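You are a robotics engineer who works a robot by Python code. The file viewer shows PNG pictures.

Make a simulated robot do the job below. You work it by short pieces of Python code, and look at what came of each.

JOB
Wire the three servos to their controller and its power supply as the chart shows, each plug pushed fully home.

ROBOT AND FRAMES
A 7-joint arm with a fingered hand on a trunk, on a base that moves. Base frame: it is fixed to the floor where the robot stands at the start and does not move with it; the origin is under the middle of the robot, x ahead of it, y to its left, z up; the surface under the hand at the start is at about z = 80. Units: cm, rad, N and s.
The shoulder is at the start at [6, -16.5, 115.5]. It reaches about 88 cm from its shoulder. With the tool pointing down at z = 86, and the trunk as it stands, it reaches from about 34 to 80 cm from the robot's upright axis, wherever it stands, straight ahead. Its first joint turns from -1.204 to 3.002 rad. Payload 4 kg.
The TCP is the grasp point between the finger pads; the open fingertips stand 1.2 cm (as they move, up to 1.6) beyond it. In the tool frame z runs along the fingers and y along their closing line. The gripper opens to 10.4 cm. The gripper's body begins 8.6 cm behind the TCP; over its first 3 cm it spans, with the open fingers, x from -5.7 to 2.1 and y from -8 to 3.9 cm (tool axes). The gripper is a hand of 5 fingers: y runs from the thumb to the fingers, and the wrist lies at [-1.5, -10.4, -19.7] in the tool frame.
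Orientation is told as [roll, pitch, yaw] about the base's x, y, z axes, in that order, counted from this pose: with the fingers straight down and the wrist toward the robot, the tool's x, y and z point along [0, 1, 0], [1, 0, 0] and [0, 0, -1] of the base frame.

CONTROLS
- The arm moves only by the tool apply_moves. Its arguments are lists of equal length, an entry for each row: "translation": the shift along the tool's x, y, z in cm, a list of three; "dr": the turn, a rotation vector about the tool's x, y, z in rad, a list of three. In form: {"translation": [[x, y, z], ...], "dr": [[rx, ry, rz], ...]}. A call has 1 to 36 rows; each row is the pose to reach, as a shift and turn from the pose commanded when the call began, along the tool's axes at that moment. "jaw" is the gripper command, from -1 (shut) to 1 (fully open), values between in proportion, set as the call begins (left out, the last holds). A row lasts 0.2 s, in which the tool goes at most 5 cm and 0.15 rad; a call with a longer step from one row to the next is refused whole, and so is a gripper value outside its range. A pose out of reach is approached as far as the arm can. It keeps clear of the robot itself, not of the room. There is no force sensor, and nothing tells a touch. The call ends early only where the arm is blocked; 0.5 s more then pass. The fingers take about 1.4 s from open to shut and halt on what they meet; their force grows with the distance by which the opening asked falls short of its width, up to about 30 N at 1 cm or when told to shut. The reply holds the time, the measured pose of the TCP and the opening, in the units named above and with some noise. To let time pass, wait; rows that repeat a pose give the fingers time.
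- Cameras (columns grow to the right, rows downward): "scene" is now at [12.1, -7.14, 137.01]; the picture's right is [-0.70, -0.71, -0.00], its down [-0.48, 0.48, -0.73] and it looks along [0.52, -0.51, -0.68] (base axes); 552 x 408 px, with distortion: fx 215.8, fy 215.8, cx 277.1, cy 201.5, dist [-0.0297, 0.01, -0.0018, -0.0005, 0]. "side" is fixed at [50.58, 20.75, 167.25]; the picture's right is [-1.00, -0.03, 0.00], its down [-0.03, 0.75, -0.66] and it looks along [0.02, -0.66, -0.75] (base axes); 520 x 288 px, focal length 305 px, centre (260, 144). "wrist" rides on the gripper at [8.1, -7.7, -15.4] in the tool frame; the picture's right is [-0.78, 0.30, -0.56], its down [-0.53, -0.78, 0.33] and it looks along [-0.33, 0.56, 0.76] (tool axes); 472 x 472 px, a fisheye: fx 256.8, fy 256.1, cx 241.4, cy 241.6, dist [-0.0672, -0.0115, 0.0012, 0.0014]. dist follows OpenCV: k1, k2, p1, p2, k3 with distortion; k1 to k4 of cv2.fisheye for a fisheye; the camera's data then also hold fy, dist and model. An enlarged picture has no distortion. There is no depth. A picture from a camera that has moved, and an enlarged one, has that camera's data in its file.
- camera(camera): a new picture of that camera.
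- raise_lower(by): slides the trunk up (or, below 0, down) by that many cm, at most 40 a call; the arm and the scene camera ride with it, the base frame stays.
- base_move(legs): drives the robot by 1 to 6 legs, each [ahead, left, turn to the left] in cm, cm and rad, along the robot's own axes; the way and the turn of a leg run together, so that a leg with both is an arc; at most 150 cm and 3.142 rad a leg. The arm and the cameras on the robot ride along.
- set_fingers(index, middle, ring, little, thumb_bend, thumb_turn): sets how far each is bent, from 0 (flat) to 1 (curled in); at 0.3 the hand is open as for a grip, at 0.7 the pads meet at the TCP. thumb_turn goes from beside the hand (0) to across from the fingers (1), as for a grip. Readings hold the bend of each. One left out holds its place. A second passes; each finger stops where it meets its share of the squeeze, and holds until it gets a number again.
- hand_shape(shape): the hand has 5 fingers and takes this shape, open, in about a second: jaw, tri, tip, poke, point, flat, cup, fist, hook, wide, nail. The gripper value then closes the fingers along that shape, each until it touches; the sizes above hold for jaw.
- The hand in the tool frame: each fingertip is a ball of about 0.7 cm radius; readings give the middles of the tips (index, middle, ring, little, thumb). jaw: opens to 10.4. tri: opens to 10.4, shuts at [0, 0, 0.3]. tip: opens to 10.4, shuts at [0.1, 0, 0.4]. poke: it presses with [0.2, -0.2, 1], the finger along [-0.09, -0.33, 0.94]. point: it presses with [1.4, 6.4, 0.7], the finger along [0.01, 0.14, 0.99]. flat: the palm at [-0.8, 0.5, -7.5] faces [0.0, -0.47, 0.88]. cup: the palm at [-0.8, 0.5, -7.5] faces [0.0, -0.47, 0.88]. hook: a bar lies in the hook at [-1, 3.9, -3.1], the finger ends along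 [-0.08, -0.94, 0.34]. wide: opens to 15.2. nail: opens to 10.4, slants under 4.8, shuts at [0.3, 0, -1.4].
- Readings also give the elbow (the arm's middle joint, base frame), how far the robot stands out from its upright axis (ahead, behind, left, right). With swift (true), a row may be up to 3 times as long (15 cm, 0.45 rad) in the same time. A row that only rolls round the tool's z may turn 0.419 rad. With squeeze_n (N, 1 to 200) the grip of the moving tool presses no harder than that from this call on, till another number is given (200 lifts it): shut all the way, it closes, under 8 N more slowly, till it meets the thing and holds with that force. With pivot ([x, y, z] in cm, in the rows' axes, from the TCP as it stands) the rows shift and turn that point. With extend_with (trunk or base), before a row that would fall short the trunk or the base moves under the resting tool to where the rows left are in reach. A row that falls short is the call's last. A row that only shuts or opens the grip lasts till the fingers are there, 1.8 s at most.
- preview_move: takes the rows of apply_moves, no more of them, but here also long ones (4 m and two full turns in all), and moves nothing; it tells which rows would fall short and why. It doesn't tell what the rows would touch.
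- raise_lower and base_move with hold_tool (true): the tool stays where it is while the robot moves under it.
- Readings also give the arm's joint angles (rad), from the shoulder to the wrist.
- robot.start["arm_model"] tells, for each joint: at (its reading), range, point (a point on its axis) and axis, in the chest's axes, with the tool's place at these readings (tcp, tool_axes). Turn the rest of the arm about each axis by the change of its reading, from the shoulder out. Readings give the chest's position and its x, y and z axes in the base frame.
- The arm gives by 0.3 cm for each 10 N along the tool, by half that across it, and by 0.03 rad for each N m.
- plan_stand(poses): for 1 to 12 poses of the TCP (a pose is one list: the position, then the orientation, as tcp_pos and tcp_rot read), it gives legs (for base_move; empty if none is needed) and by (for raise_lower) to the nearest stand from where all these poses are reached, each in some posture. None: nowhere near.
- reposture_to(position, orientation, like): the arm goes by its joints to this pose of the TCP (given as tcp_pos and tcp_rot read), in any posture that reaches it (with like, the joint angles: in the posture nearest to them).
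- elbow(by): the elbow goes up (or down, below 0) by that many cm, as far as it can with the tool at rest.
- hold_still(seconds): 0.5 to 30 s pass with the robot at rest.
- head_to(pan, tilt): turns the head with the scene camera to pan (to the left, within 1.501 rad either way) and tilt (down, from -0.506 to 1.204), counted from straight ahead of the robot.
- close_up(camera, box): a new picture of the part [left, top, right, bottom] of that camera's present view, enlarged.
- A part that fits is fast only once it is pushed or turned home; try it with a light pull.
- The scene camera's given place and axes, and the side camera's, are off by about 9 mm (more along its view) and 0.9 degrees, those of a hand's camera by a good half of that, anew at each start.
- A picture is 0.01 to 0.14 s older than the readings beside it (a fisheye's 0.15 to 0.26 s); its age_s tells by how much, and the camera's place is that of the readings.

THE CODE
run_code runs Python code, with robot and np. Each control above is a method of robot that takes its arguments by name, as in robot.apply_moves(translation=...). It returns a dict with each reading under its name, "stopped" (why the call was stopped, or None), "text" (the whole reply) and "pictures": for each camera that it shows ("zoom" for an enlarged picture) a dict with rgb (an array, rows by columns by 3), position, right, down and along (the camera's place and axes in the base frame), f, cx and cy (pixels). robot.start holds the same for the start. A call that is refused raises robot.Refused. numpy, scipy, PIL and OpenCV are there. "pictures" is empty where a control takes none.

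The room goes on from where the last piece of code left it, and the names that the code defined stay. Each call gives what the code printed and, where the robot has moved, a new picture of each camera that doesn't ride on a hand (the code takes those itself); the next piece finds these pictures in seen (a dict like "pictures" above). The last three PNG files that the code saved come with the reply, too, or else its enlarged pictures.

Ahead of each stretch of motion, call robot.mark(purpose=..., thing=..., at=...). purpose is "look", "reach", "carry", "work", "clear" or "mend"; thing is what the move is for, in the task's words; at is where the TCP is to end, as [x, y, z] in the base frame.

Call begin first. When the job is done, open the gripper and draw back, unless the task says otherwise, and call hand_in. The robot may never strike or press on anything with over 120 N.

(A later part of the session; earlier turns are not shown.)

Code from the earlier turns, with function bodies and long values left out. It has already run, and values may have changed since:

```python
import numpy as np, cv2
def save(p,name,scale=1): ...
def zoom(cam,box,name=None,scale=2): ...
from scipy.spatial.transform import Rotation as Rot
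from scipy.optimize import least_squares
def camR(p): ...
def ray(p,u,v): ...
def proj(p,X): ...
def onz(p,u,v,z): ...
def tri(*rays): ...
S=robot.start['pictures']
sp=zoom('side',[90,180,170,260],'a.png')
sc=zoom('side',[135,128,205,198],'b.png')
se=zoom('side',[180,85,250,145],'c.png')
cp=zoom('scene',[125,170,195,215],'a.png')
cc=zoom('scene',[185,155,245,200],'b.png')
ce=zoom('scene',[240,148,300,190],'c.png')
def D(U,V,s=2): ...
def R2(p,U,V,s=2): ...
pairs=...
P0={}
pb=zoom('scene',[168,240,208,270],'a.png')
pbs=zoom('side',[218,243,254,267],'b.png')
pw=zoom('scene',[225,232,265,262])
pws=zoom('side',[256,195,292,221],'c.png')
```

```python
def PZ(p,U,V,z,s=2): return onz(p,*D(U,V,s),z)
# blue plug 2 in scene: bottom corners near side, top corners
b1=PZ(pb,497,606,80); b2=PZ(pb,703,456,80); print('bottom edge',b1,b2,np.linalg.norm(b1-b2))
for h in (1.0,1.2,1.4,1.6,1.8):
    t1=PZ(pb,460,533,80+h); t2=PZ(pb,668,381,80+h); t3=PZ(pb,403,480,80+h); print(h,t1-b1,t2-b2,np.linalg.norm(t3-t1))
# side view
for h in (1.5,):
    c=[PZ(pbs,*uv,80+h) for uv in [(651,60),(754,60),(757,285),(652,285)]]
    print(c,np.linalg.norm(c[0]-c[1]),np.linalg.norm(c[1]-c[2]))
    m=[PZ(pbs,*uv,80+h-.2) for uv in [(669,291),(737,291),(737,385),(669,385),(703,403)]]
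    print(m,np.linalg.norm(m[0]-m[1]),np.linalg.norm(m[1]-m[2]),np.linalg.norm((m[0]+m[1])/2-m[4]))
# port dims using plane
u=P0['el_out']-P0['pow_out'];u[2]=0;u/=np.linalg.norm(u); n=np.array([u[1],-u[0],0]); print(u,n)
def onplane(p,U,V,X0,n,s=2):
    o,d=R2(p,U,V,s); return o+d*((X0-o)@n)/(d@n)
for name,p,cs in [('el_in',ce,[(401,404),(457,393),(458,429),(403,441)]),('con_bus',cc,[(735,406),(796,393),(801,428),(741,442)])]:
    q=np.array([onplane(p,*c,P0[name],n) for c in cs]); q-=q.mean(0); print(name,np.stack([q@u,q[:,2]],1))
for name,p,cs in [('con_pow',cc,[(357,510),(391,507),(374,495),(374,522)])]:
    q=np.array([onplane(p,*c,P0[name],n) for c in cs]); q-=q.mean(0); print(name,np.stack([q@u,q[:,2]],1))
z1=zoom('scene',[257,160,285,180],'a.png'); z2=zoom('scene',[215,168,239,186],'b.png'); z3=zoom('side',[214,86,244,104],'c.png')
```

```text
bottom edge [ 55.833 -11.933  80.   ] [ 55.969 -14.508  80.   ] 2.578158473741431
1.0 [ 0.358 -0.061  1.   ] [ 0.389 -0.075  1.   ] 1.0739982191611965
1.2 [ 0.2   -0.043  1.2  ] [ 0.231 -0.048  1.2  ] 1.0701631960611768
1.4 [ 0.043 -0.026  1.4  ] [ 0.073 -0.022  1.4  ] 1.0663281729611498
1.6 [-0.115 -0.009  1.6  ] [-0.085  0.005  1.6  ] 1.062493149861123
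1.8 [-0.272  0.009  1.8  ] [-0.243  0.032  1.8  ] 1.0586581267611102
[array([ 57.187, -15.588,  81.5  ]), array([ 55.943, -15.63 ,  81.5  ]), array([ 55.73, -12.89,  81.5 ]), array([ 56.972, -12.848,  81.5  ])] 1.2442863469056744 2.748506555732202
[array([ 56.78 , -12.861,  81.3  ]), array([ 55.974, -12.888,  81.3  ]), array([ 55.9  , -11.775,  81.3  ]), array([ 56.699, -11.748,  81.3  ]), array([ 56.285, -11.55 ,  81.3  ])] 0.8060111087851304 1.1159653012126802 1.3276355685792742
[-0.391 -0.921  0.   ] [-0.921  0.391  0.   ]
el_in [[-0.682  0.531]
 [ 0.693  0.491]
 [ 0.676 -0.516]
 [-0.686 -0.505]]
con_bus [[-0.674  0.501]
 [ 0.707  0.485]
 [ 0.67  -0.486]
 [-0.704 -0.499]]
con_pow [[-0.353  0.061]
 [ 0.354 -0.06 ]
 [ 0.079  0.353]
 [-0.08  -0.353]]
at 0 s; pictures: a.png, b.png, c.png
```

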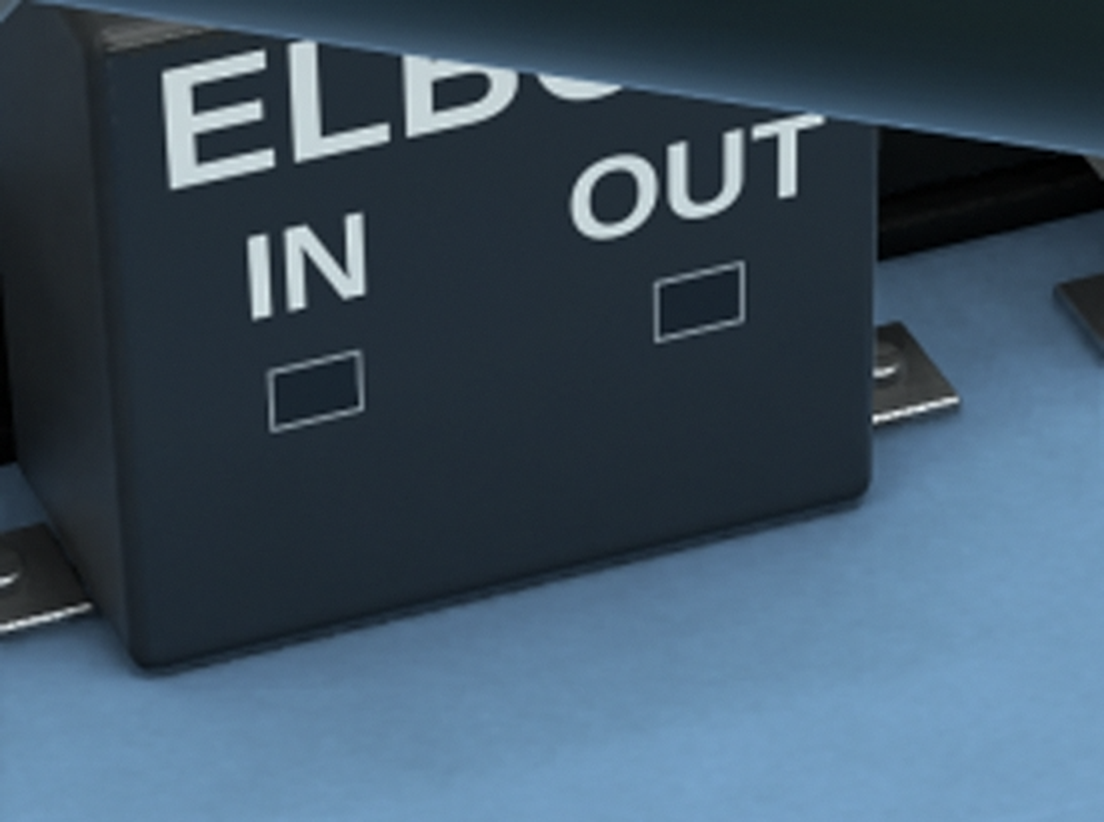

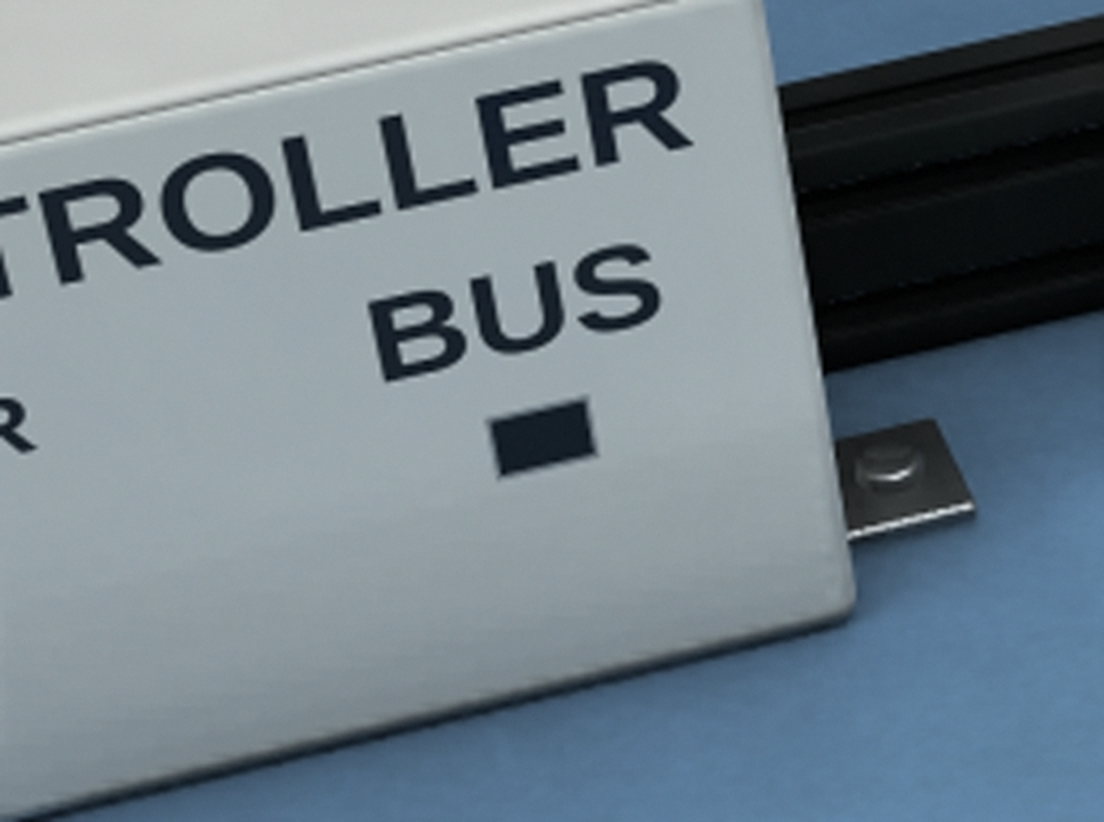

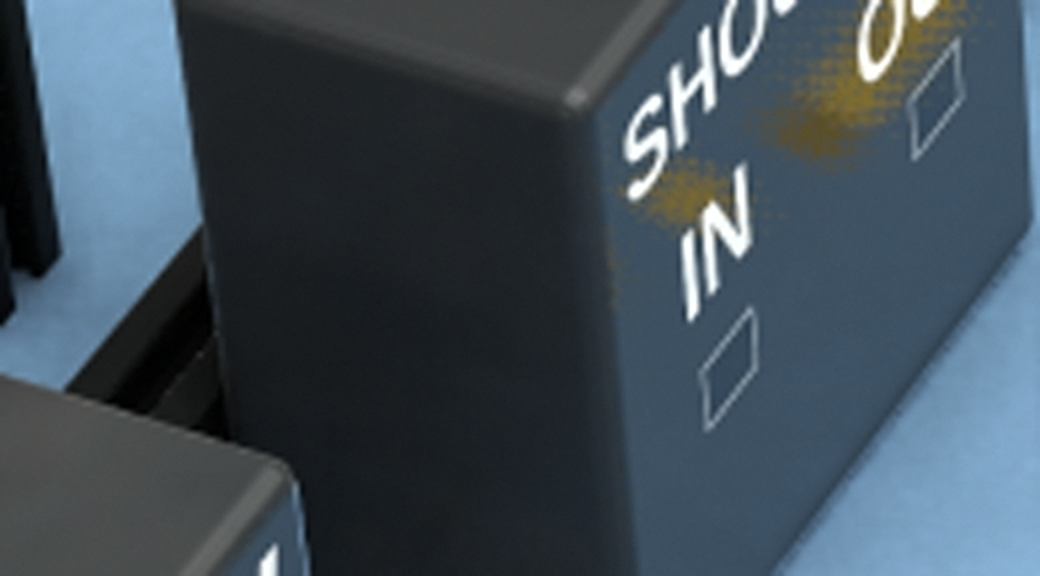

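```python
w0=robot.camera(camera='wrist')['pictures']['wrist']
wz1=zoom('wrist',[210,115,300,205],'a.png')
wz2=zoom('wrist',[130,220,190,280],'b.png')
wz3=zoom('wrist',[180,315,240,375],'c.png')
for z in (wz1,wz2,wz3): print({a:b for a,b in z.items() if a!='rgb'})
```

```text
{'position': array([ 40.53,  -8.31, 122.53]), 'right': array([ 0.297, -0.777,  0.555]), 'down': array([-0.778, -0.534, -0.331]), 'along': array([ 0.554, -0.334, -0.763]), 'f': 1122.0, 'cx': 166.4, 'cy': 633.8, 'age_s': 0.236}
{'position': array([ 40.53,  -8.31, 122.53]), 'right': array([ 0.297, -0.777,  0.555]), 'down': array([-0.778, -0.534, -0.331]), 'along': array([ 0.554, -0.334, -0.763]), 'f': 1736.0, 'cx': 825.1, 'cy': 173.1, 'age_s': 0.236}
{'position': array([ 40.53,  -8.31, 122.53]), 'right': array([ 0.297, -0.777,  0.555]), 'down': array([-0.778, -0.534, -0.331]), 'along': array([ 0.554, -0.334, -0.763]), 'f': 1529.7, 'cx': 452.5, 'cy': -453.8, 'age_s': 0.236}
at 0 s; pictures: a.png, b.png, c.png
```

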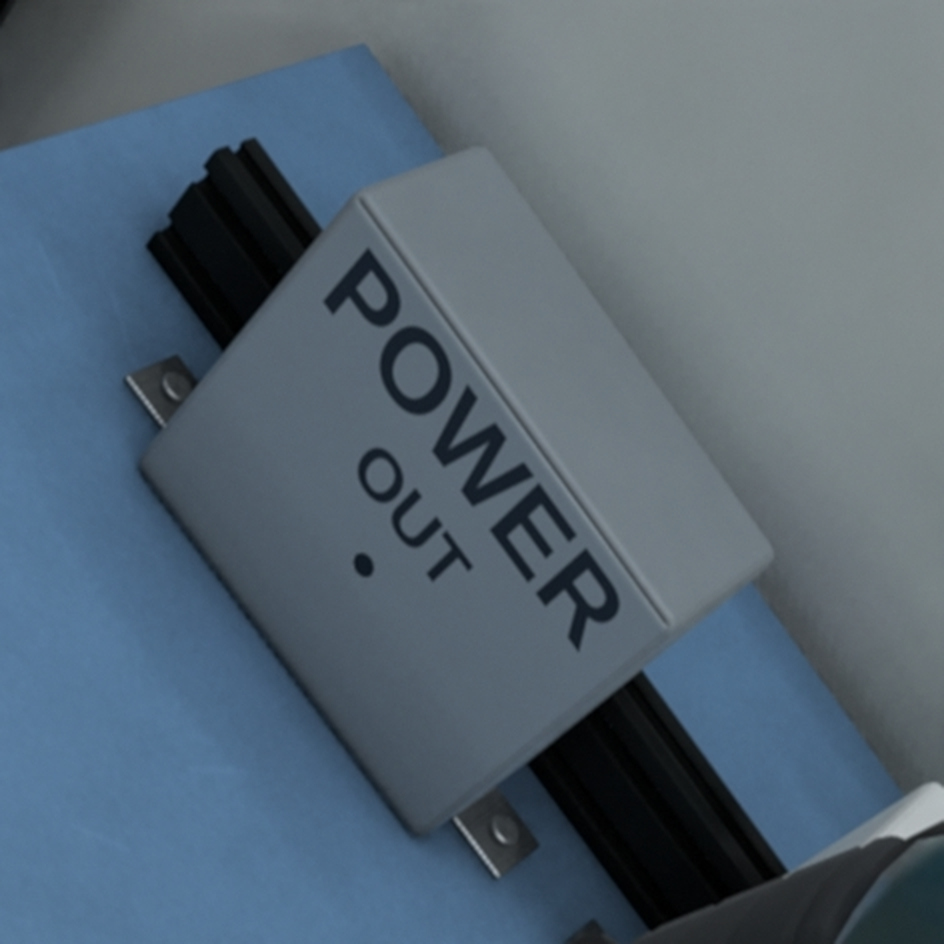

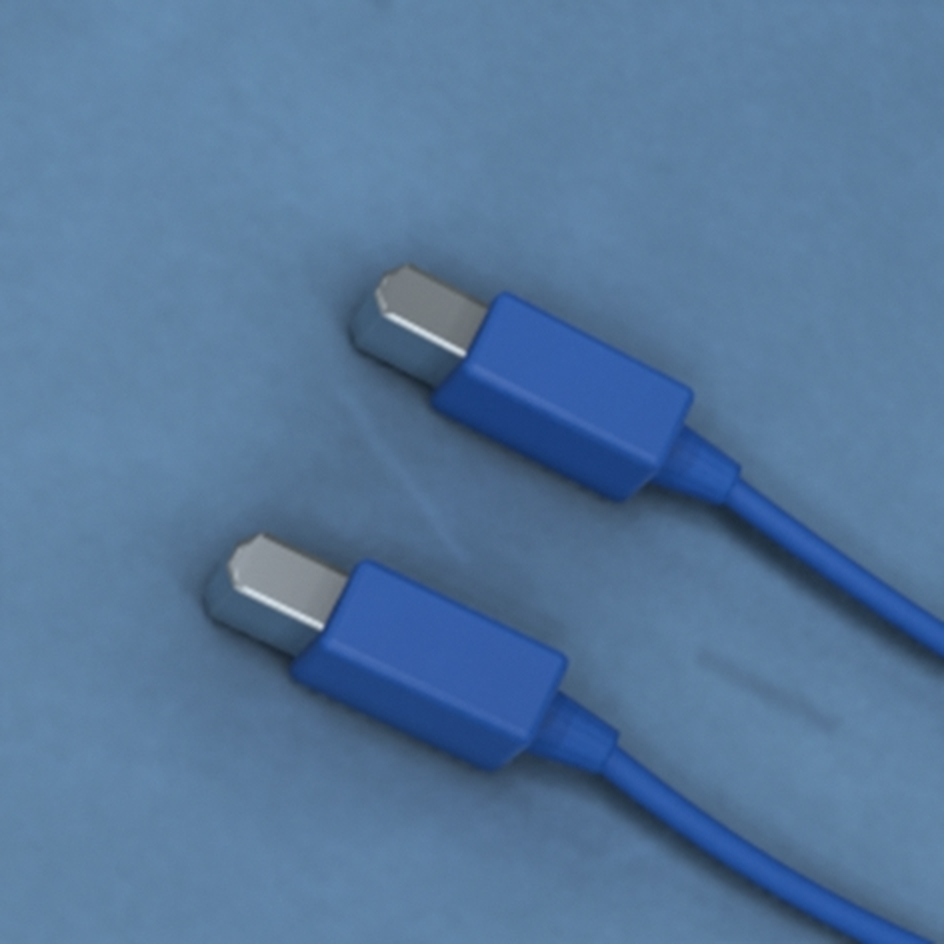

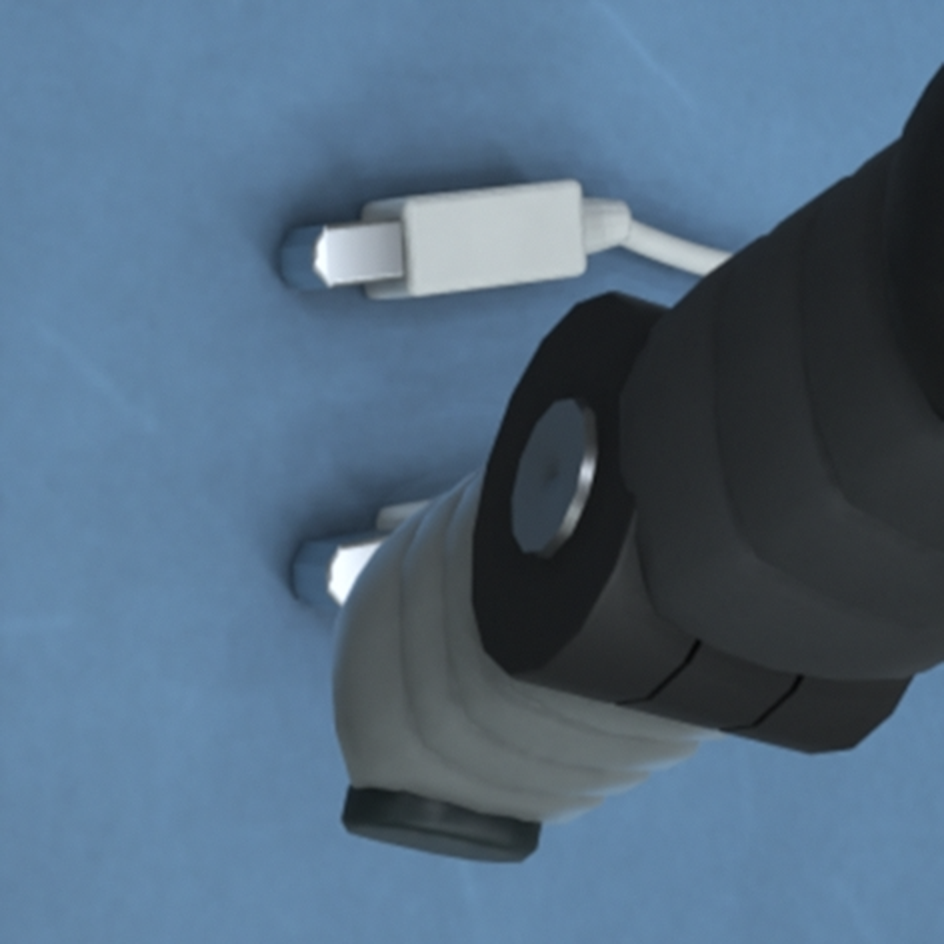

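```python
def mosaic(zs,name,cols=2,scale=1):
    ims=[z['rgb'] if isinstance(z,dict) else z for z in zs]
    H=max(i.shape[0] for i in ims);W=max(i.shape[1] for i in ims)
    rows=(len(ims)+cols-1)//cols
    M=np.zeros((rows*H,cols*W,3),np.uint8)
    for k,i in enumerate(ims): M[(k//cols)*H:(k//cols)*H+i.shape[0],(k%cols)*W:(k%cols)*W+i.shape[1]]=i
    save(M,name,scale)
    print(name,'tile',W,H)
t1=zoom('scene',[85,310,130,345]); t2=zoom('scene',[415,185,460,220]); t3=zoom('scene',[280,185,325,220]); t4=zoom('scene',[180,200,220,230])
mosaic([t1,t2,t3,t4],'a.png')
s1=zoom('side',[30,230,80,260]); s2=zoom('side',[215,35,265,65]); s3=zoom('side',[250,130,290,152]); s4=zoom('side',[280,180,320,202])
mosaic([s1,s2,s3,s4],'b.png')
w1=zoom('wrist',[20,185,65,230]); w2=zoom('wrist',[290,355,330,395]); w3=zoom('wrist',[335,405,375,445]); w4=zoom('wrist',[230,195,290,255])
mosaic([w1,w2,w3,w4],'c.png')
```

```text
a.png tile 552 411
b.png tile 520 288
c.png tile 472 472
at 0 s; pictures: a.png, b.png, c.png
```

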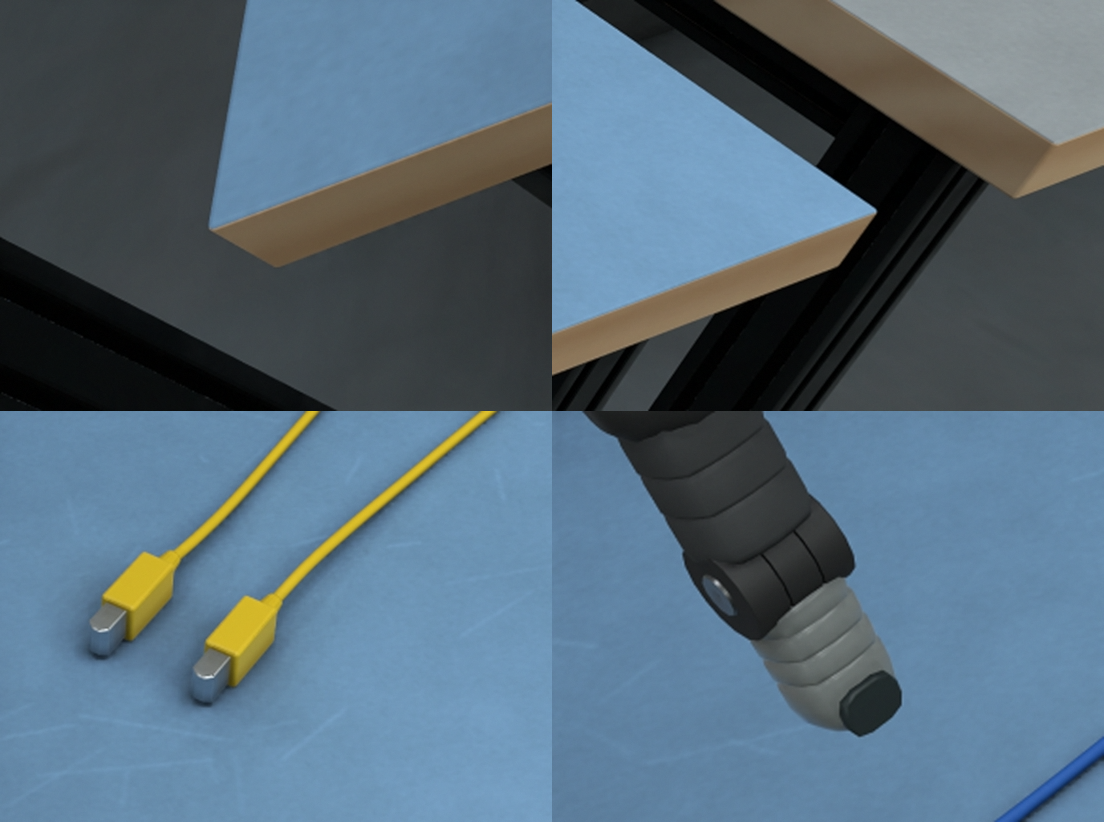

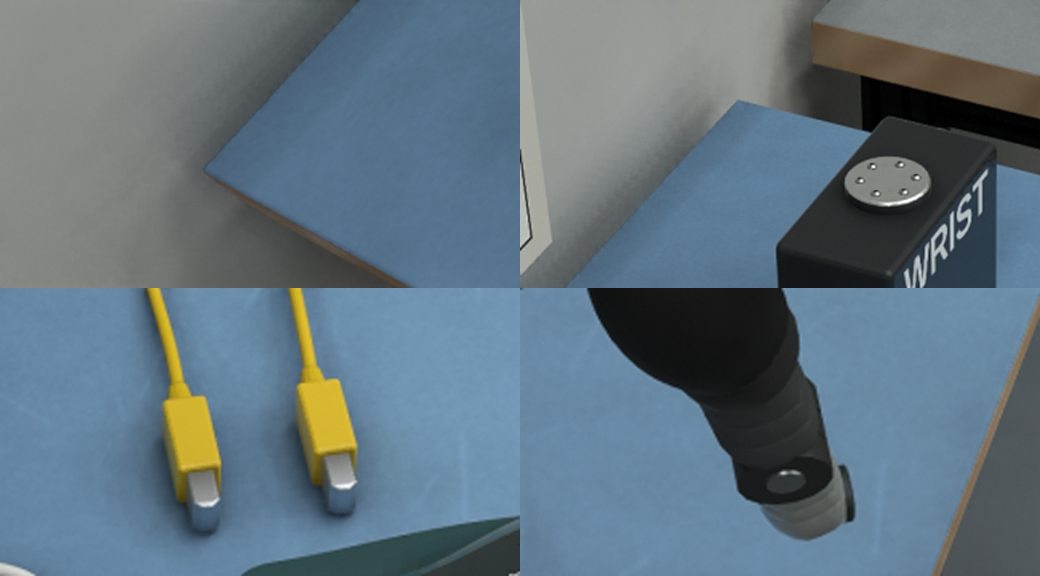

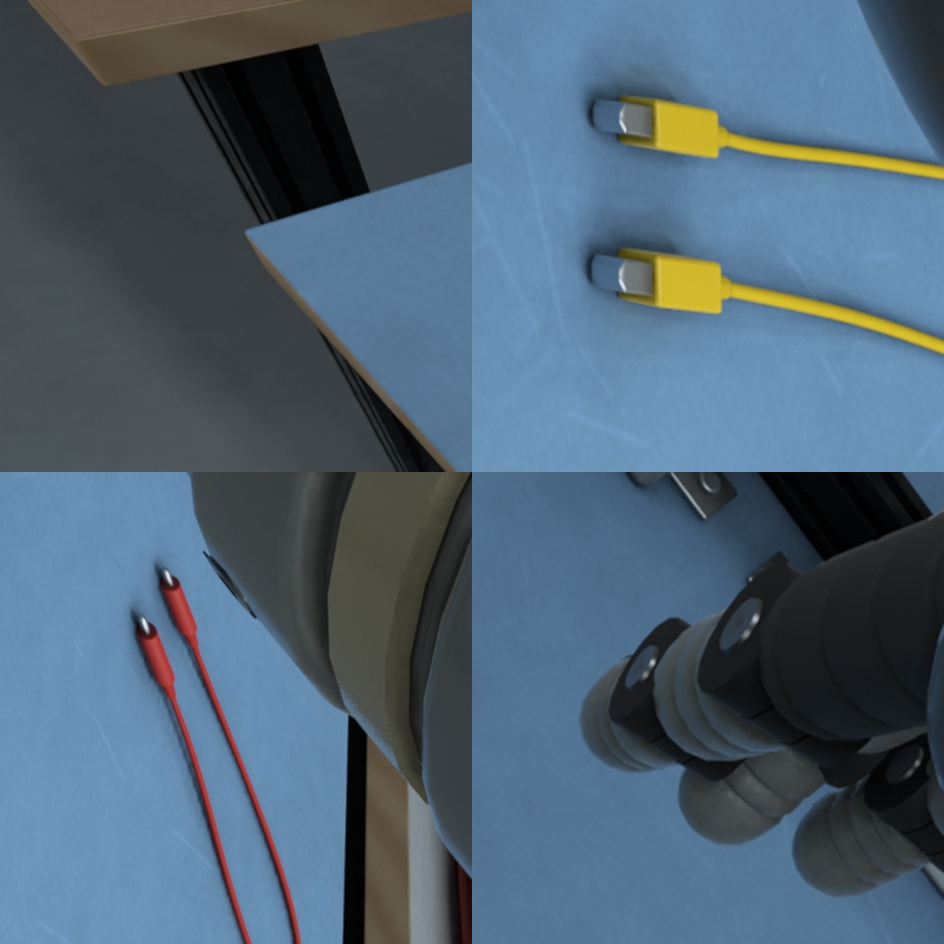

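```python
CAL={c:np.zeros(6) for c in ('scene','side','wrist')}
def orth(M):
    U,_,Vt=np.linalg.svd(M); return U@Vt
def cor(p,cam,cal=None):
    c=(CAL if cal is None else cal)[cam]; R=orth(camR(p)); q=dict(p)
    q['position']=np.array(p['position'],float)+R@c[:3]; R2_=R@Rot.from_rotvec(c[3:]).as_matrix()
    q['right'],q['down'],q['along']=R2_.T; return q
OBS=[]
def ob(name,cam,p,U,V,s=2,sig=1.0):
    uv=D(U,V,s); o,d=ray(p,*uv); R=camR(p); dc=np.linalg.solve(R,d); dc/=np.linalg.norm(dc)
    OBS.append(dict(name=name,cam=cam,pos=np.array(p['position'],float),R=orth(R),dc=dc,sig=sig*0.0006))
for k,(a,b) in pairs.items(): ob(k,'scene',*a); ob(k,'side',*b)
ob('FL','scene',t1,210,229,1); ob('FL','wrist',w1,245,232,1); ob('FR','scene',t2,325,211,1)
ob('BL','side',s1,204,170,1); ob('BL','wrist',wz1,365,44); ob('BR','side',s2,218,100,1)
ob('thp','scene',t4,166,184,1); ob('thp','side',s4,265,193,1); ob('thp','wrist',wz3,553,477,sig=3)
ob('pow_out','wrist',wz1,363,565); ob('pow_bolt','wrist',wz1,176,385); ob('pow_tabL','wrist',wz1,124,380)
ob('b1','scene',pb,351,238.5); ob('b1','side',pbs,369,183); ob('b1','wrist',wz2,580,379)
ob('b2','scene',pb,536,431); ob('b2','side',pbs,703.5,172.5); ob('b2','wrist',wz2,448,646)
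ob('w1','scene',pw,304,288); ob('w1','side',pws,367,289); ob('w1','wrist',wz3,495.5,237)
ob('w2','scene',pw,609.5,366); ob('w2','side',pws,611.5,179.5)
ob('y1','scene',t3,138,169,1); ob('y1','side',s3,192,145,1); ob('y1','wrist',w2,215,129,1)
ob('y2','scene',t3,241,215,1); ob('y2','side',s3,327,127,1); ob('y2','wrist',w2,216,284,1)
ZC={'FL':0,'FR':0,'BL':0,'BR':0,'b1':'hb','b2':'hb','w1':'hb','w2':'hb','y1':'hb','y2':'hb','pow_out':'hp','con_pow':'hp','con_bus':'hp','el_in':'hp','el_out':'hp','sh_in':'hp','sh_out':'hp','wr_in':'hp','pow_bolt':'h1','con_bolt':'h1','el_bolt':'h1','sh_bolt':'h1','pow_tabL':'h2','el_tab':'h2','sh_tab':'h2'}
KNOWN={}
PT={}
def BA(verbose=True):
    global CAL,PT,HH
    names=sorted({o['name'] for o in OBS}); idx={n:i for i,n in enumerate(names)}
    X0=[]
    for n in names:
        rs=[(o['pos'],o['R']@o['dc']) for o in OBS if o['name']==n]
        if n in PT: X0.append(PT[n])
        elif len(rs)>1: X0.append(tri(*rs)[0])
        else: o,d=rs[0]; X0.append(o+d*(80-o[2])/d[2])
    cams=['scene','side','wrist']; hs=['zt','hb','hp','h1','h2']
    x0=np.concatenate([np.concatenate([CAL[c] for c in cams]),[80,1.6,4.5,.5,.2],np.ravel(X0)])
    ci=np.array([cams.index(o['cam']) for o in OBS]); pi=np.array([idx[o['name']] for o in OBS])
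    pos=np.array([o['pos'] for o in OBS]); Rs=np.array([o['R'] for o in OBS]); dc=np.array([o['dc'] for o in OBS]); sg=np.array([o['sig'] for o in OBS])
    def res(x,parts=False):
        cal=x[:18].reshape(3,6); h=dict(zip(hs,x[18:23])); X=x[23:].reshape(-1,3)
        Rc=Rot.from_rotvec(cal[:,3:]).as_matrix()
        v=np.einsum('nji,nj->ni',Rs,X[pi]-pos)-cal[ci,:3]; v=np.einsum('nji,nj->ni',Rc[ci],v); v/=np.linalg.norm(v,axis=1)[:,None]
        e=(v-dc)/sg[:,None]
        if parts: return e
        r=[e.ravel()]
        r.append((cal/np.array([[.5,.5,.9,.01,.01,.01],[.5,.5,.9,.01,.01,.01],[.3,.3,.5,.006,.006,.006]])).ravel())
        r.append([(h['zt']-80)/.5,(h['hb']-1.6)/.1])
        r.append([(X[idx[n],2]-h['zt']-(h[k] if k else 0))/.04 for n,k in ZC.items() if n in idx])
        for n,(P,s) in KNOWN.items():
            if n in idx: r.append((X[idx[n]]-P)/s)
        return np.concatenate(r)
    s=least_squares(res,x0,loss='soft_l1',f_scale=2)
    x=s.x; CAL={c:x[6*i:6*i+6].copy() for i,c in enumerate(cams)}; HH=dict(zip(hs,x[18:23])); PT={n:x[23+3*i:26+3*i].copy() for n,i in idx.items()}
    cov=np.linalg.inv(s.jac.T@s.jac); sd=np.sqrt(np.diag(cov))
    if verbose:
        for i,c in enumerate(cams): print(c,CAL[c][:3],np.degrees(CAL[c][3:]),'sd',sd[6*i:6*i+3],np.degrees(sd[6*i+3:6*i+6]))
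        print({k:round(v,2) for k,v in HH.items()},sd[18:23])
        e=np.linalg.norm(res(x,True),axis=1); print('rms',np.sqrt((e**2).mean()),[(o['name'],o['cam'],round(a,1)) for o,a in zip(OBS,e) if a>2])
        for n,i in idx.items(): print(n,PT[n],sd[23+3*i:26+3*i])
BA()
```

```text
scene [ 0.109 -0.275 -1.677] [0.191 0.234 0.116] sd [0.305 0.25  0.511] [0.145 0.221 0.192]
side [0.099 0.133 0.529] [-0.698 -0.284 -0.028] sd [0.329 0.288 0.669] [0.155 0.228 0.225]
wrist [-0.028 -0.043  0.332] [0.105 0.15  0.027] sd [0.236 0.243 0.37 ] [0.183 0.166 0.207]
{'zt': np.float64(80.0), 'hb': np.float64(1.56), 'hp': np.float64(4.45), 'h1': np.float64(0.65), 'h2': np.float64(0.11)} [0.423 0.083 0.111 0.115 0.12 ]
rms 0.441235191355928 []
BL [113.475 -12.38   79.998] [0.835 0.455 0.426]
BR [  68.807 -121.67    79.997] [0.719 1.287 0.425]
FL [53.339 12.201 80.002] [0.344 0.383 0.425]
FR [  8.611 -97.06   79.997] [0.637 0.984 0.425]
b1 [ 60.639 -12.758  81.564] [0.385 0.317 0.424]
b2 [ 56.738 -13.027  81.566] [0.365 0.312 0.424]
con_bolt [ 85.631 -31.059  80.643] [0.587 0.435 0.439]
con_bus [ 77.649 -42.949  84.45 ] [0.535 0.485 0.41 ]
con_pow [ 81.021 -34.737  84.455] [0.547 0.438 0.41 ]
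el_bolt [ 75.706 -55.177  80.656] [0.553 0.586 0.439]
el_in [ 71.474 -57.981  84.45 ] [0.525 0.596 0.411]
el_out [ 69.252 -63.484  84.449] [0.525 0.643 0.411]
el_tab [ 75.157 -54.059  80.106] [0.548 0.577 0.444]
pow_bolt [ 93.065 -12.752  80.643] [0.636 0.391 0.438]
pow_out [ 87.531 -18.732  84.455] [0.583 0.382 0.409]
pow_tabL [ 92.519 -11.549  80.101] [0.633 0.389 0.442]
sh_bolt [ 68.495 -72.432  80.664] [0.552 0.736 0.439]
sh_tab [ 68.036 -71.415  80.107] [0.547 0.726 0.444]
thp [ 43.121 -15.178 108.645] [0.299 0.283 0.304]
w1 [ 50.312 -26.65   81.556] [0.358 0.343 0.424]
w2 [ 46.879 -28.514  81.559] [0.355 0.351 0.424]
y1 [ 51.778 -54.462  81.557] [0.423 0.546 0.424]
y2 [ 47.918 -55.226  81.55 ] [0.415 0.549 0.424]
at 0 s; pictures: none, as the robot has not moved
```

```python
ssh=zoom('side',[212,68,262,112],'a.png'); swr=zoom('side',[232,48,282,84],'b.png'); srd=zoom('side',[288,84,320,102])
u=PT['el_out']-PT['pow_out'];u[2]=0;u/=np.linalg.norm(u); n=np.array([u[1],-u[0],0]); O=PT['pow_out'].copy(); O[2]=80
def TF(X): X=np.array(X)-O; return np.array([X@u,X@n,X[2]])
for k in PT: print(k,TF(PT[k]))
print(u,n,np.degrees(np.arctan2(-n[1],-n[0])))
# top view from side camera
big=zoom('side',[40,30,380,288]); bc=cor(big,'side')
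def topview(pc,z=80,xr=(0,120),yr=(-130,20),s=7):
    xs=np.arange(xr[1],xr[0],-1/s); ys=np.arange(yr[1],yr[0],-1/s); XX,YY=np.meshgrid(xs,ys,indexing='ij')
    uv=proj(pc,np.stack([XX.ravel(),YY.ravel(),np.full(XX.size,z)],1)).reshape(*XX.shape,2).astype(np.float32)
    im=cv2.remap(pc['rgb'],uv[...,0],uv[...,1],cv2.INTER_CUBIC)
    for x in range(int(np.ceil(xr[0]/10)*10),int(xr[1]),10):
        cv2.line(im,(0,int((xr[1]-x)*s)),(im.shape[1],int((xr[1]-x)*s)),(255,255,255),1); cv2.putText(im,str(x),(0,int((xr[1]-x)*s)-2),0,.4,(255,255,0))
    for y in range(int(np.ceil(yr[0]/10)*10),int(yr[1]),10):
        cv2.line(im,(int((yr[1]-y)*s),0),(int((yr[1]-y)*s),im.shape[0]),(255,255,255),1); cv2.putText(im,str(y),(int((yr[1]-y)*s)+2,12),0,.4,(255,255,0))
    return im
save(topview(cor(S['side'],'side')),'c.png')
```

```text
BL [-15.691 -21.616  -0.002]
BR [102.375 -21.589  -0.003]
FL [-15.708  43.35    0.002]
FR [102.354  43.443  -0.003]
b1 [ 4.638 27.154  1.564]
b2 [ 6.362 30.664  1.566]
con_bolt [12.13  -2.903  0.643]
con_bus [26.156 -0.009  4.45 ]
con_pow [17.278 -0.025  4.455]
el_bolt [38.211 -2.834  0.656]
el_in [42.406  0.024  4.45 ]
el_out [48.34   0.     4.449]
el_tab [37.382 -1.903  0.106]
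pow_bolt [-7.628 -2.862  0.643]
pow_out [0.    0.    4.455]
pow_tabL [-8.536 -1.902  0.101]
sh_bolt [56.911 -2.682  0.664]
sh_tab [56.143 -1.873  0.107]
thp [13.502 42.456 28.645]
w1 [21.403 31.462  1.556]
w2 [24.427 33.934  1.559]
y1 [46.596 19.588  1.557]
y2 [48.763 22.872  1.55 ]
[-0.378 -0.926  0.   ] [-0.926  0.378  0.   ] -22.217153320306902
at 0 s; pictures: a.png, b.png, c.png
```

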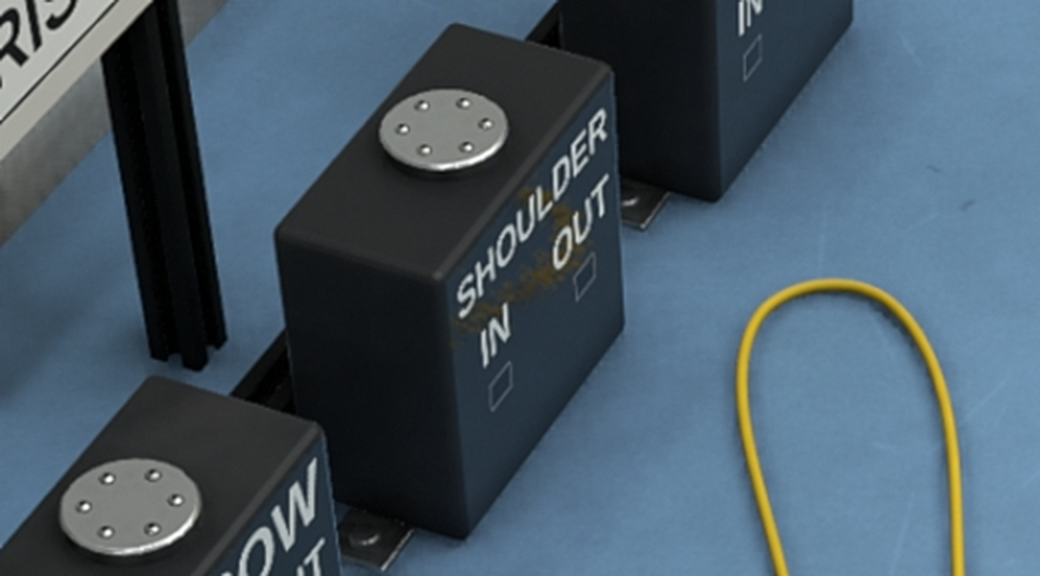

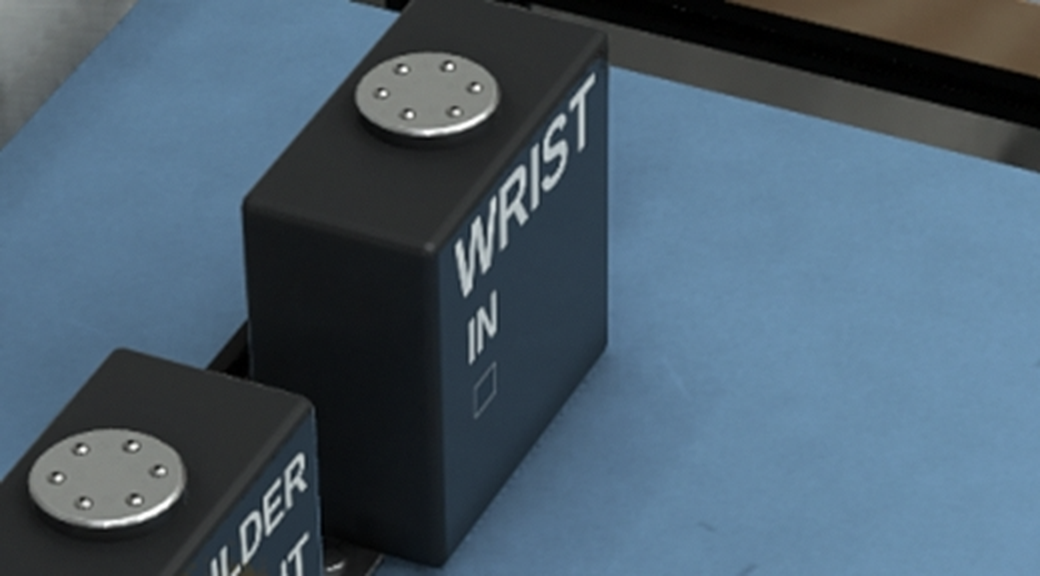

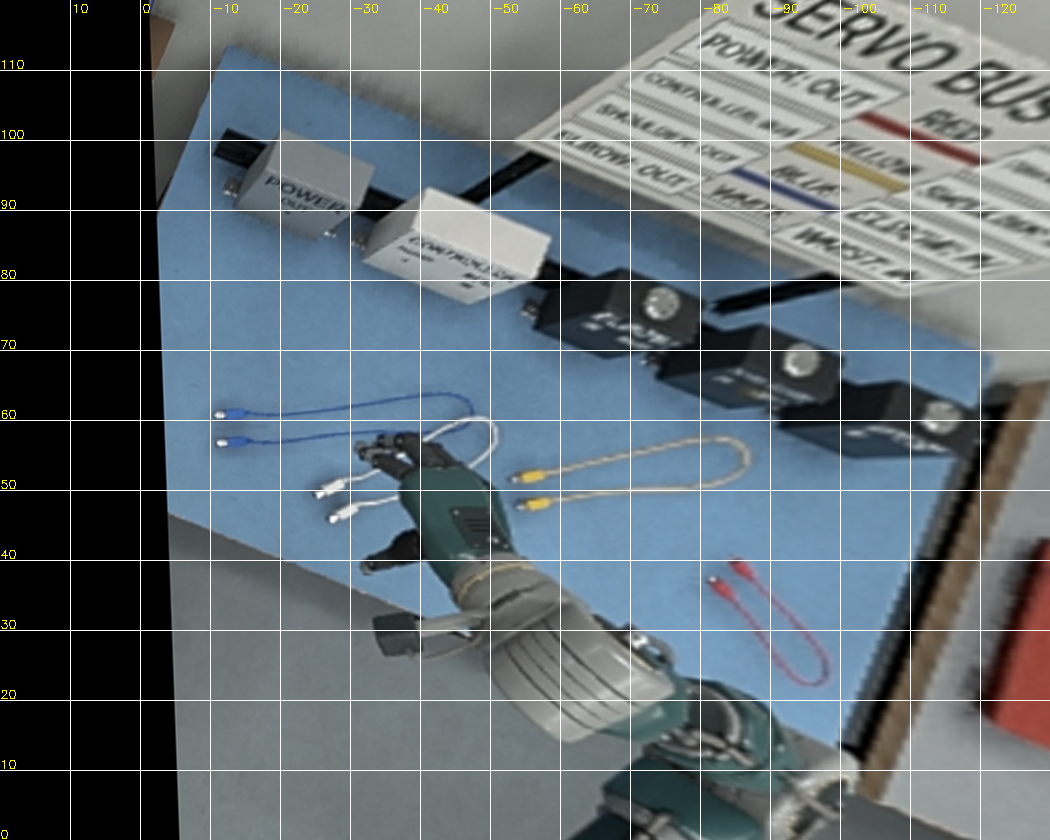

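```python
def OP(p,cam,U,V,nn=0,s=2):
    o,d=ray(cor(p,cam),*D(U,V,s)); X0=O+n*nn; return o+d*((X0-o)@n)/(d@n)
def OZ(p,cam,U,V,z,s=2): return onz(cor(p,cam),*D(U,V,s),z)
for k,a in {'sh_in':(ssh,500.5,386),'sh_out':(ssh,585,276.5),'wr_in':(swr,484.5,389.5),'sh_top':(ssh,437,276),'sh_topR':(ssh,612,68),'wr_top':(swr,430,248),'con_top':(sc,450,392),'con_topR':(sc,695,90),'pow_top':(sp,424,376),'pow_topR':(sp,640,106)}.items():
    X=OP(a[0],'side',a[1],a[2]); print(k,X,TF(X))
    if k in('sh_in','sh_out','wr_in'): ob(k,'side',*a); PT[k]=X
print('post',TF(OZ(ssh,'side',190,355,80)))
for uv in [(137,144),(216,60),(108,78),(208,0)]: print('chart',TF(OP(S['side'],'side',*uv,nn=-12,s=1)))
save(srd,'a.png',2)
AM=robot.start['arm_model']
q0=np.array(AM['at']); AX=np.array(AM['axis']); AX/=np.linalg.norm(AX,axis=1)[:,None]; PN=np.array(AM['point']); RG=np.array(AM['range'])
T0=np.eye(4); T0[:3,:3]=orth(np.array(AM['tool_axes']).T); T0[:3,3]=AM['tcp']
def fk(q,full=False):
    R=np.eye(3); t=np.zeros(3); ax=[];pn=[]
    for i in range(7):
        a=R@AX[i]; p=R@PN[i]+t; ax.append(a); pn.append(p)
        Ri=cv2.Rodrigues(a*(q[i]-q0[i]))[0]; R=Ri@R; t=Ri@(t-p)+p
    Rt=R@T0[:3,:3]; pt=R@T0[:3,3]+t
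    return (pt,Rt,np.array(ax),np.array(pn)) if full else (pt,Rt)
print(fk(q0))
RB=np.array([[0,1,0],[1,0,0],[0,0,-1.]]).T
def rpy2R(r): return Rot.from_euler('xyz',r).as_matrix()@RB
def R2rpy(R): return Rot.from_matrix(R@RB.T).as_euler('xyz')
print(rpy2R(robot.start['tcp_rot']))
```

```text
sh_in [ 64.42  -75.315  84.475] [61.12   0.     4.475]
sh_out [ 62.183 -80.792  84.449] [67.037 -0.     4.449]
wr_in [ 57.343 -92.642  84.474] [79.838 -0.     4.474]
sh_top [ 65.612 -72.397  91.173] [57.968 -0.    11.173]
sh_topR [ 61.206 -83.184  90.835] [69.62  -0.    10.835]
wr_top [ 58.539 -89.714  91.087] [76.674  0.    11.087]
con_top [ 82.427 -31.227  90.989] [13.497  0.    10.989]
con_topR [ 76.229 -46.402  90.854] [29.889  0.    10.854]
pow_top [ 89.864 -13.019  90.76 ] [-6.171 -0.    10.76 ]
pow_topR [ 85.132 -24.605  90.791] [ 6.344  0.    10.791]
post [ 62.822 -12.844   0.   ]
chart [ 18.595 -12.     14.481]
chart [ 68.357 -12.     14.61 ]
chart [ 19.162 -12.     39.421]
chart [ 68.259 -12.     38.999]
(array([ 47.84, -15.74,  -8.15]), array([[ 0.001,  1.   ,  0.003],
       [ 1.   , -0.001, -0.004],
       [-0.004,  0.003, -1.   ]]))
[[-0.001  1.    -0.003]
 [ 1.     0.001  0.002]
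 [ 0.002 -0.003 -1.   ]]
at 0 s; pictures: a.png
```

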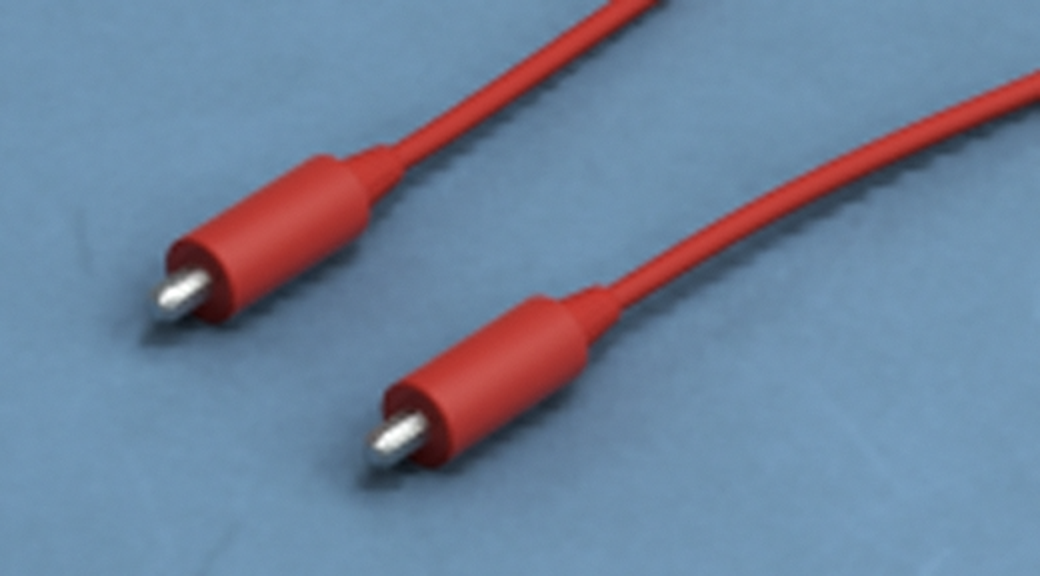

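```python
l1=zoom('scene',[60,280,260,408],'a.png'); l2=zoom('scene',[360,170,552,310],'b.png'); l3=zoom('wrist',[0,300,150,450],'c.png')
```

```text
at 0 s; pictures: a.png, b.png, c.png
```

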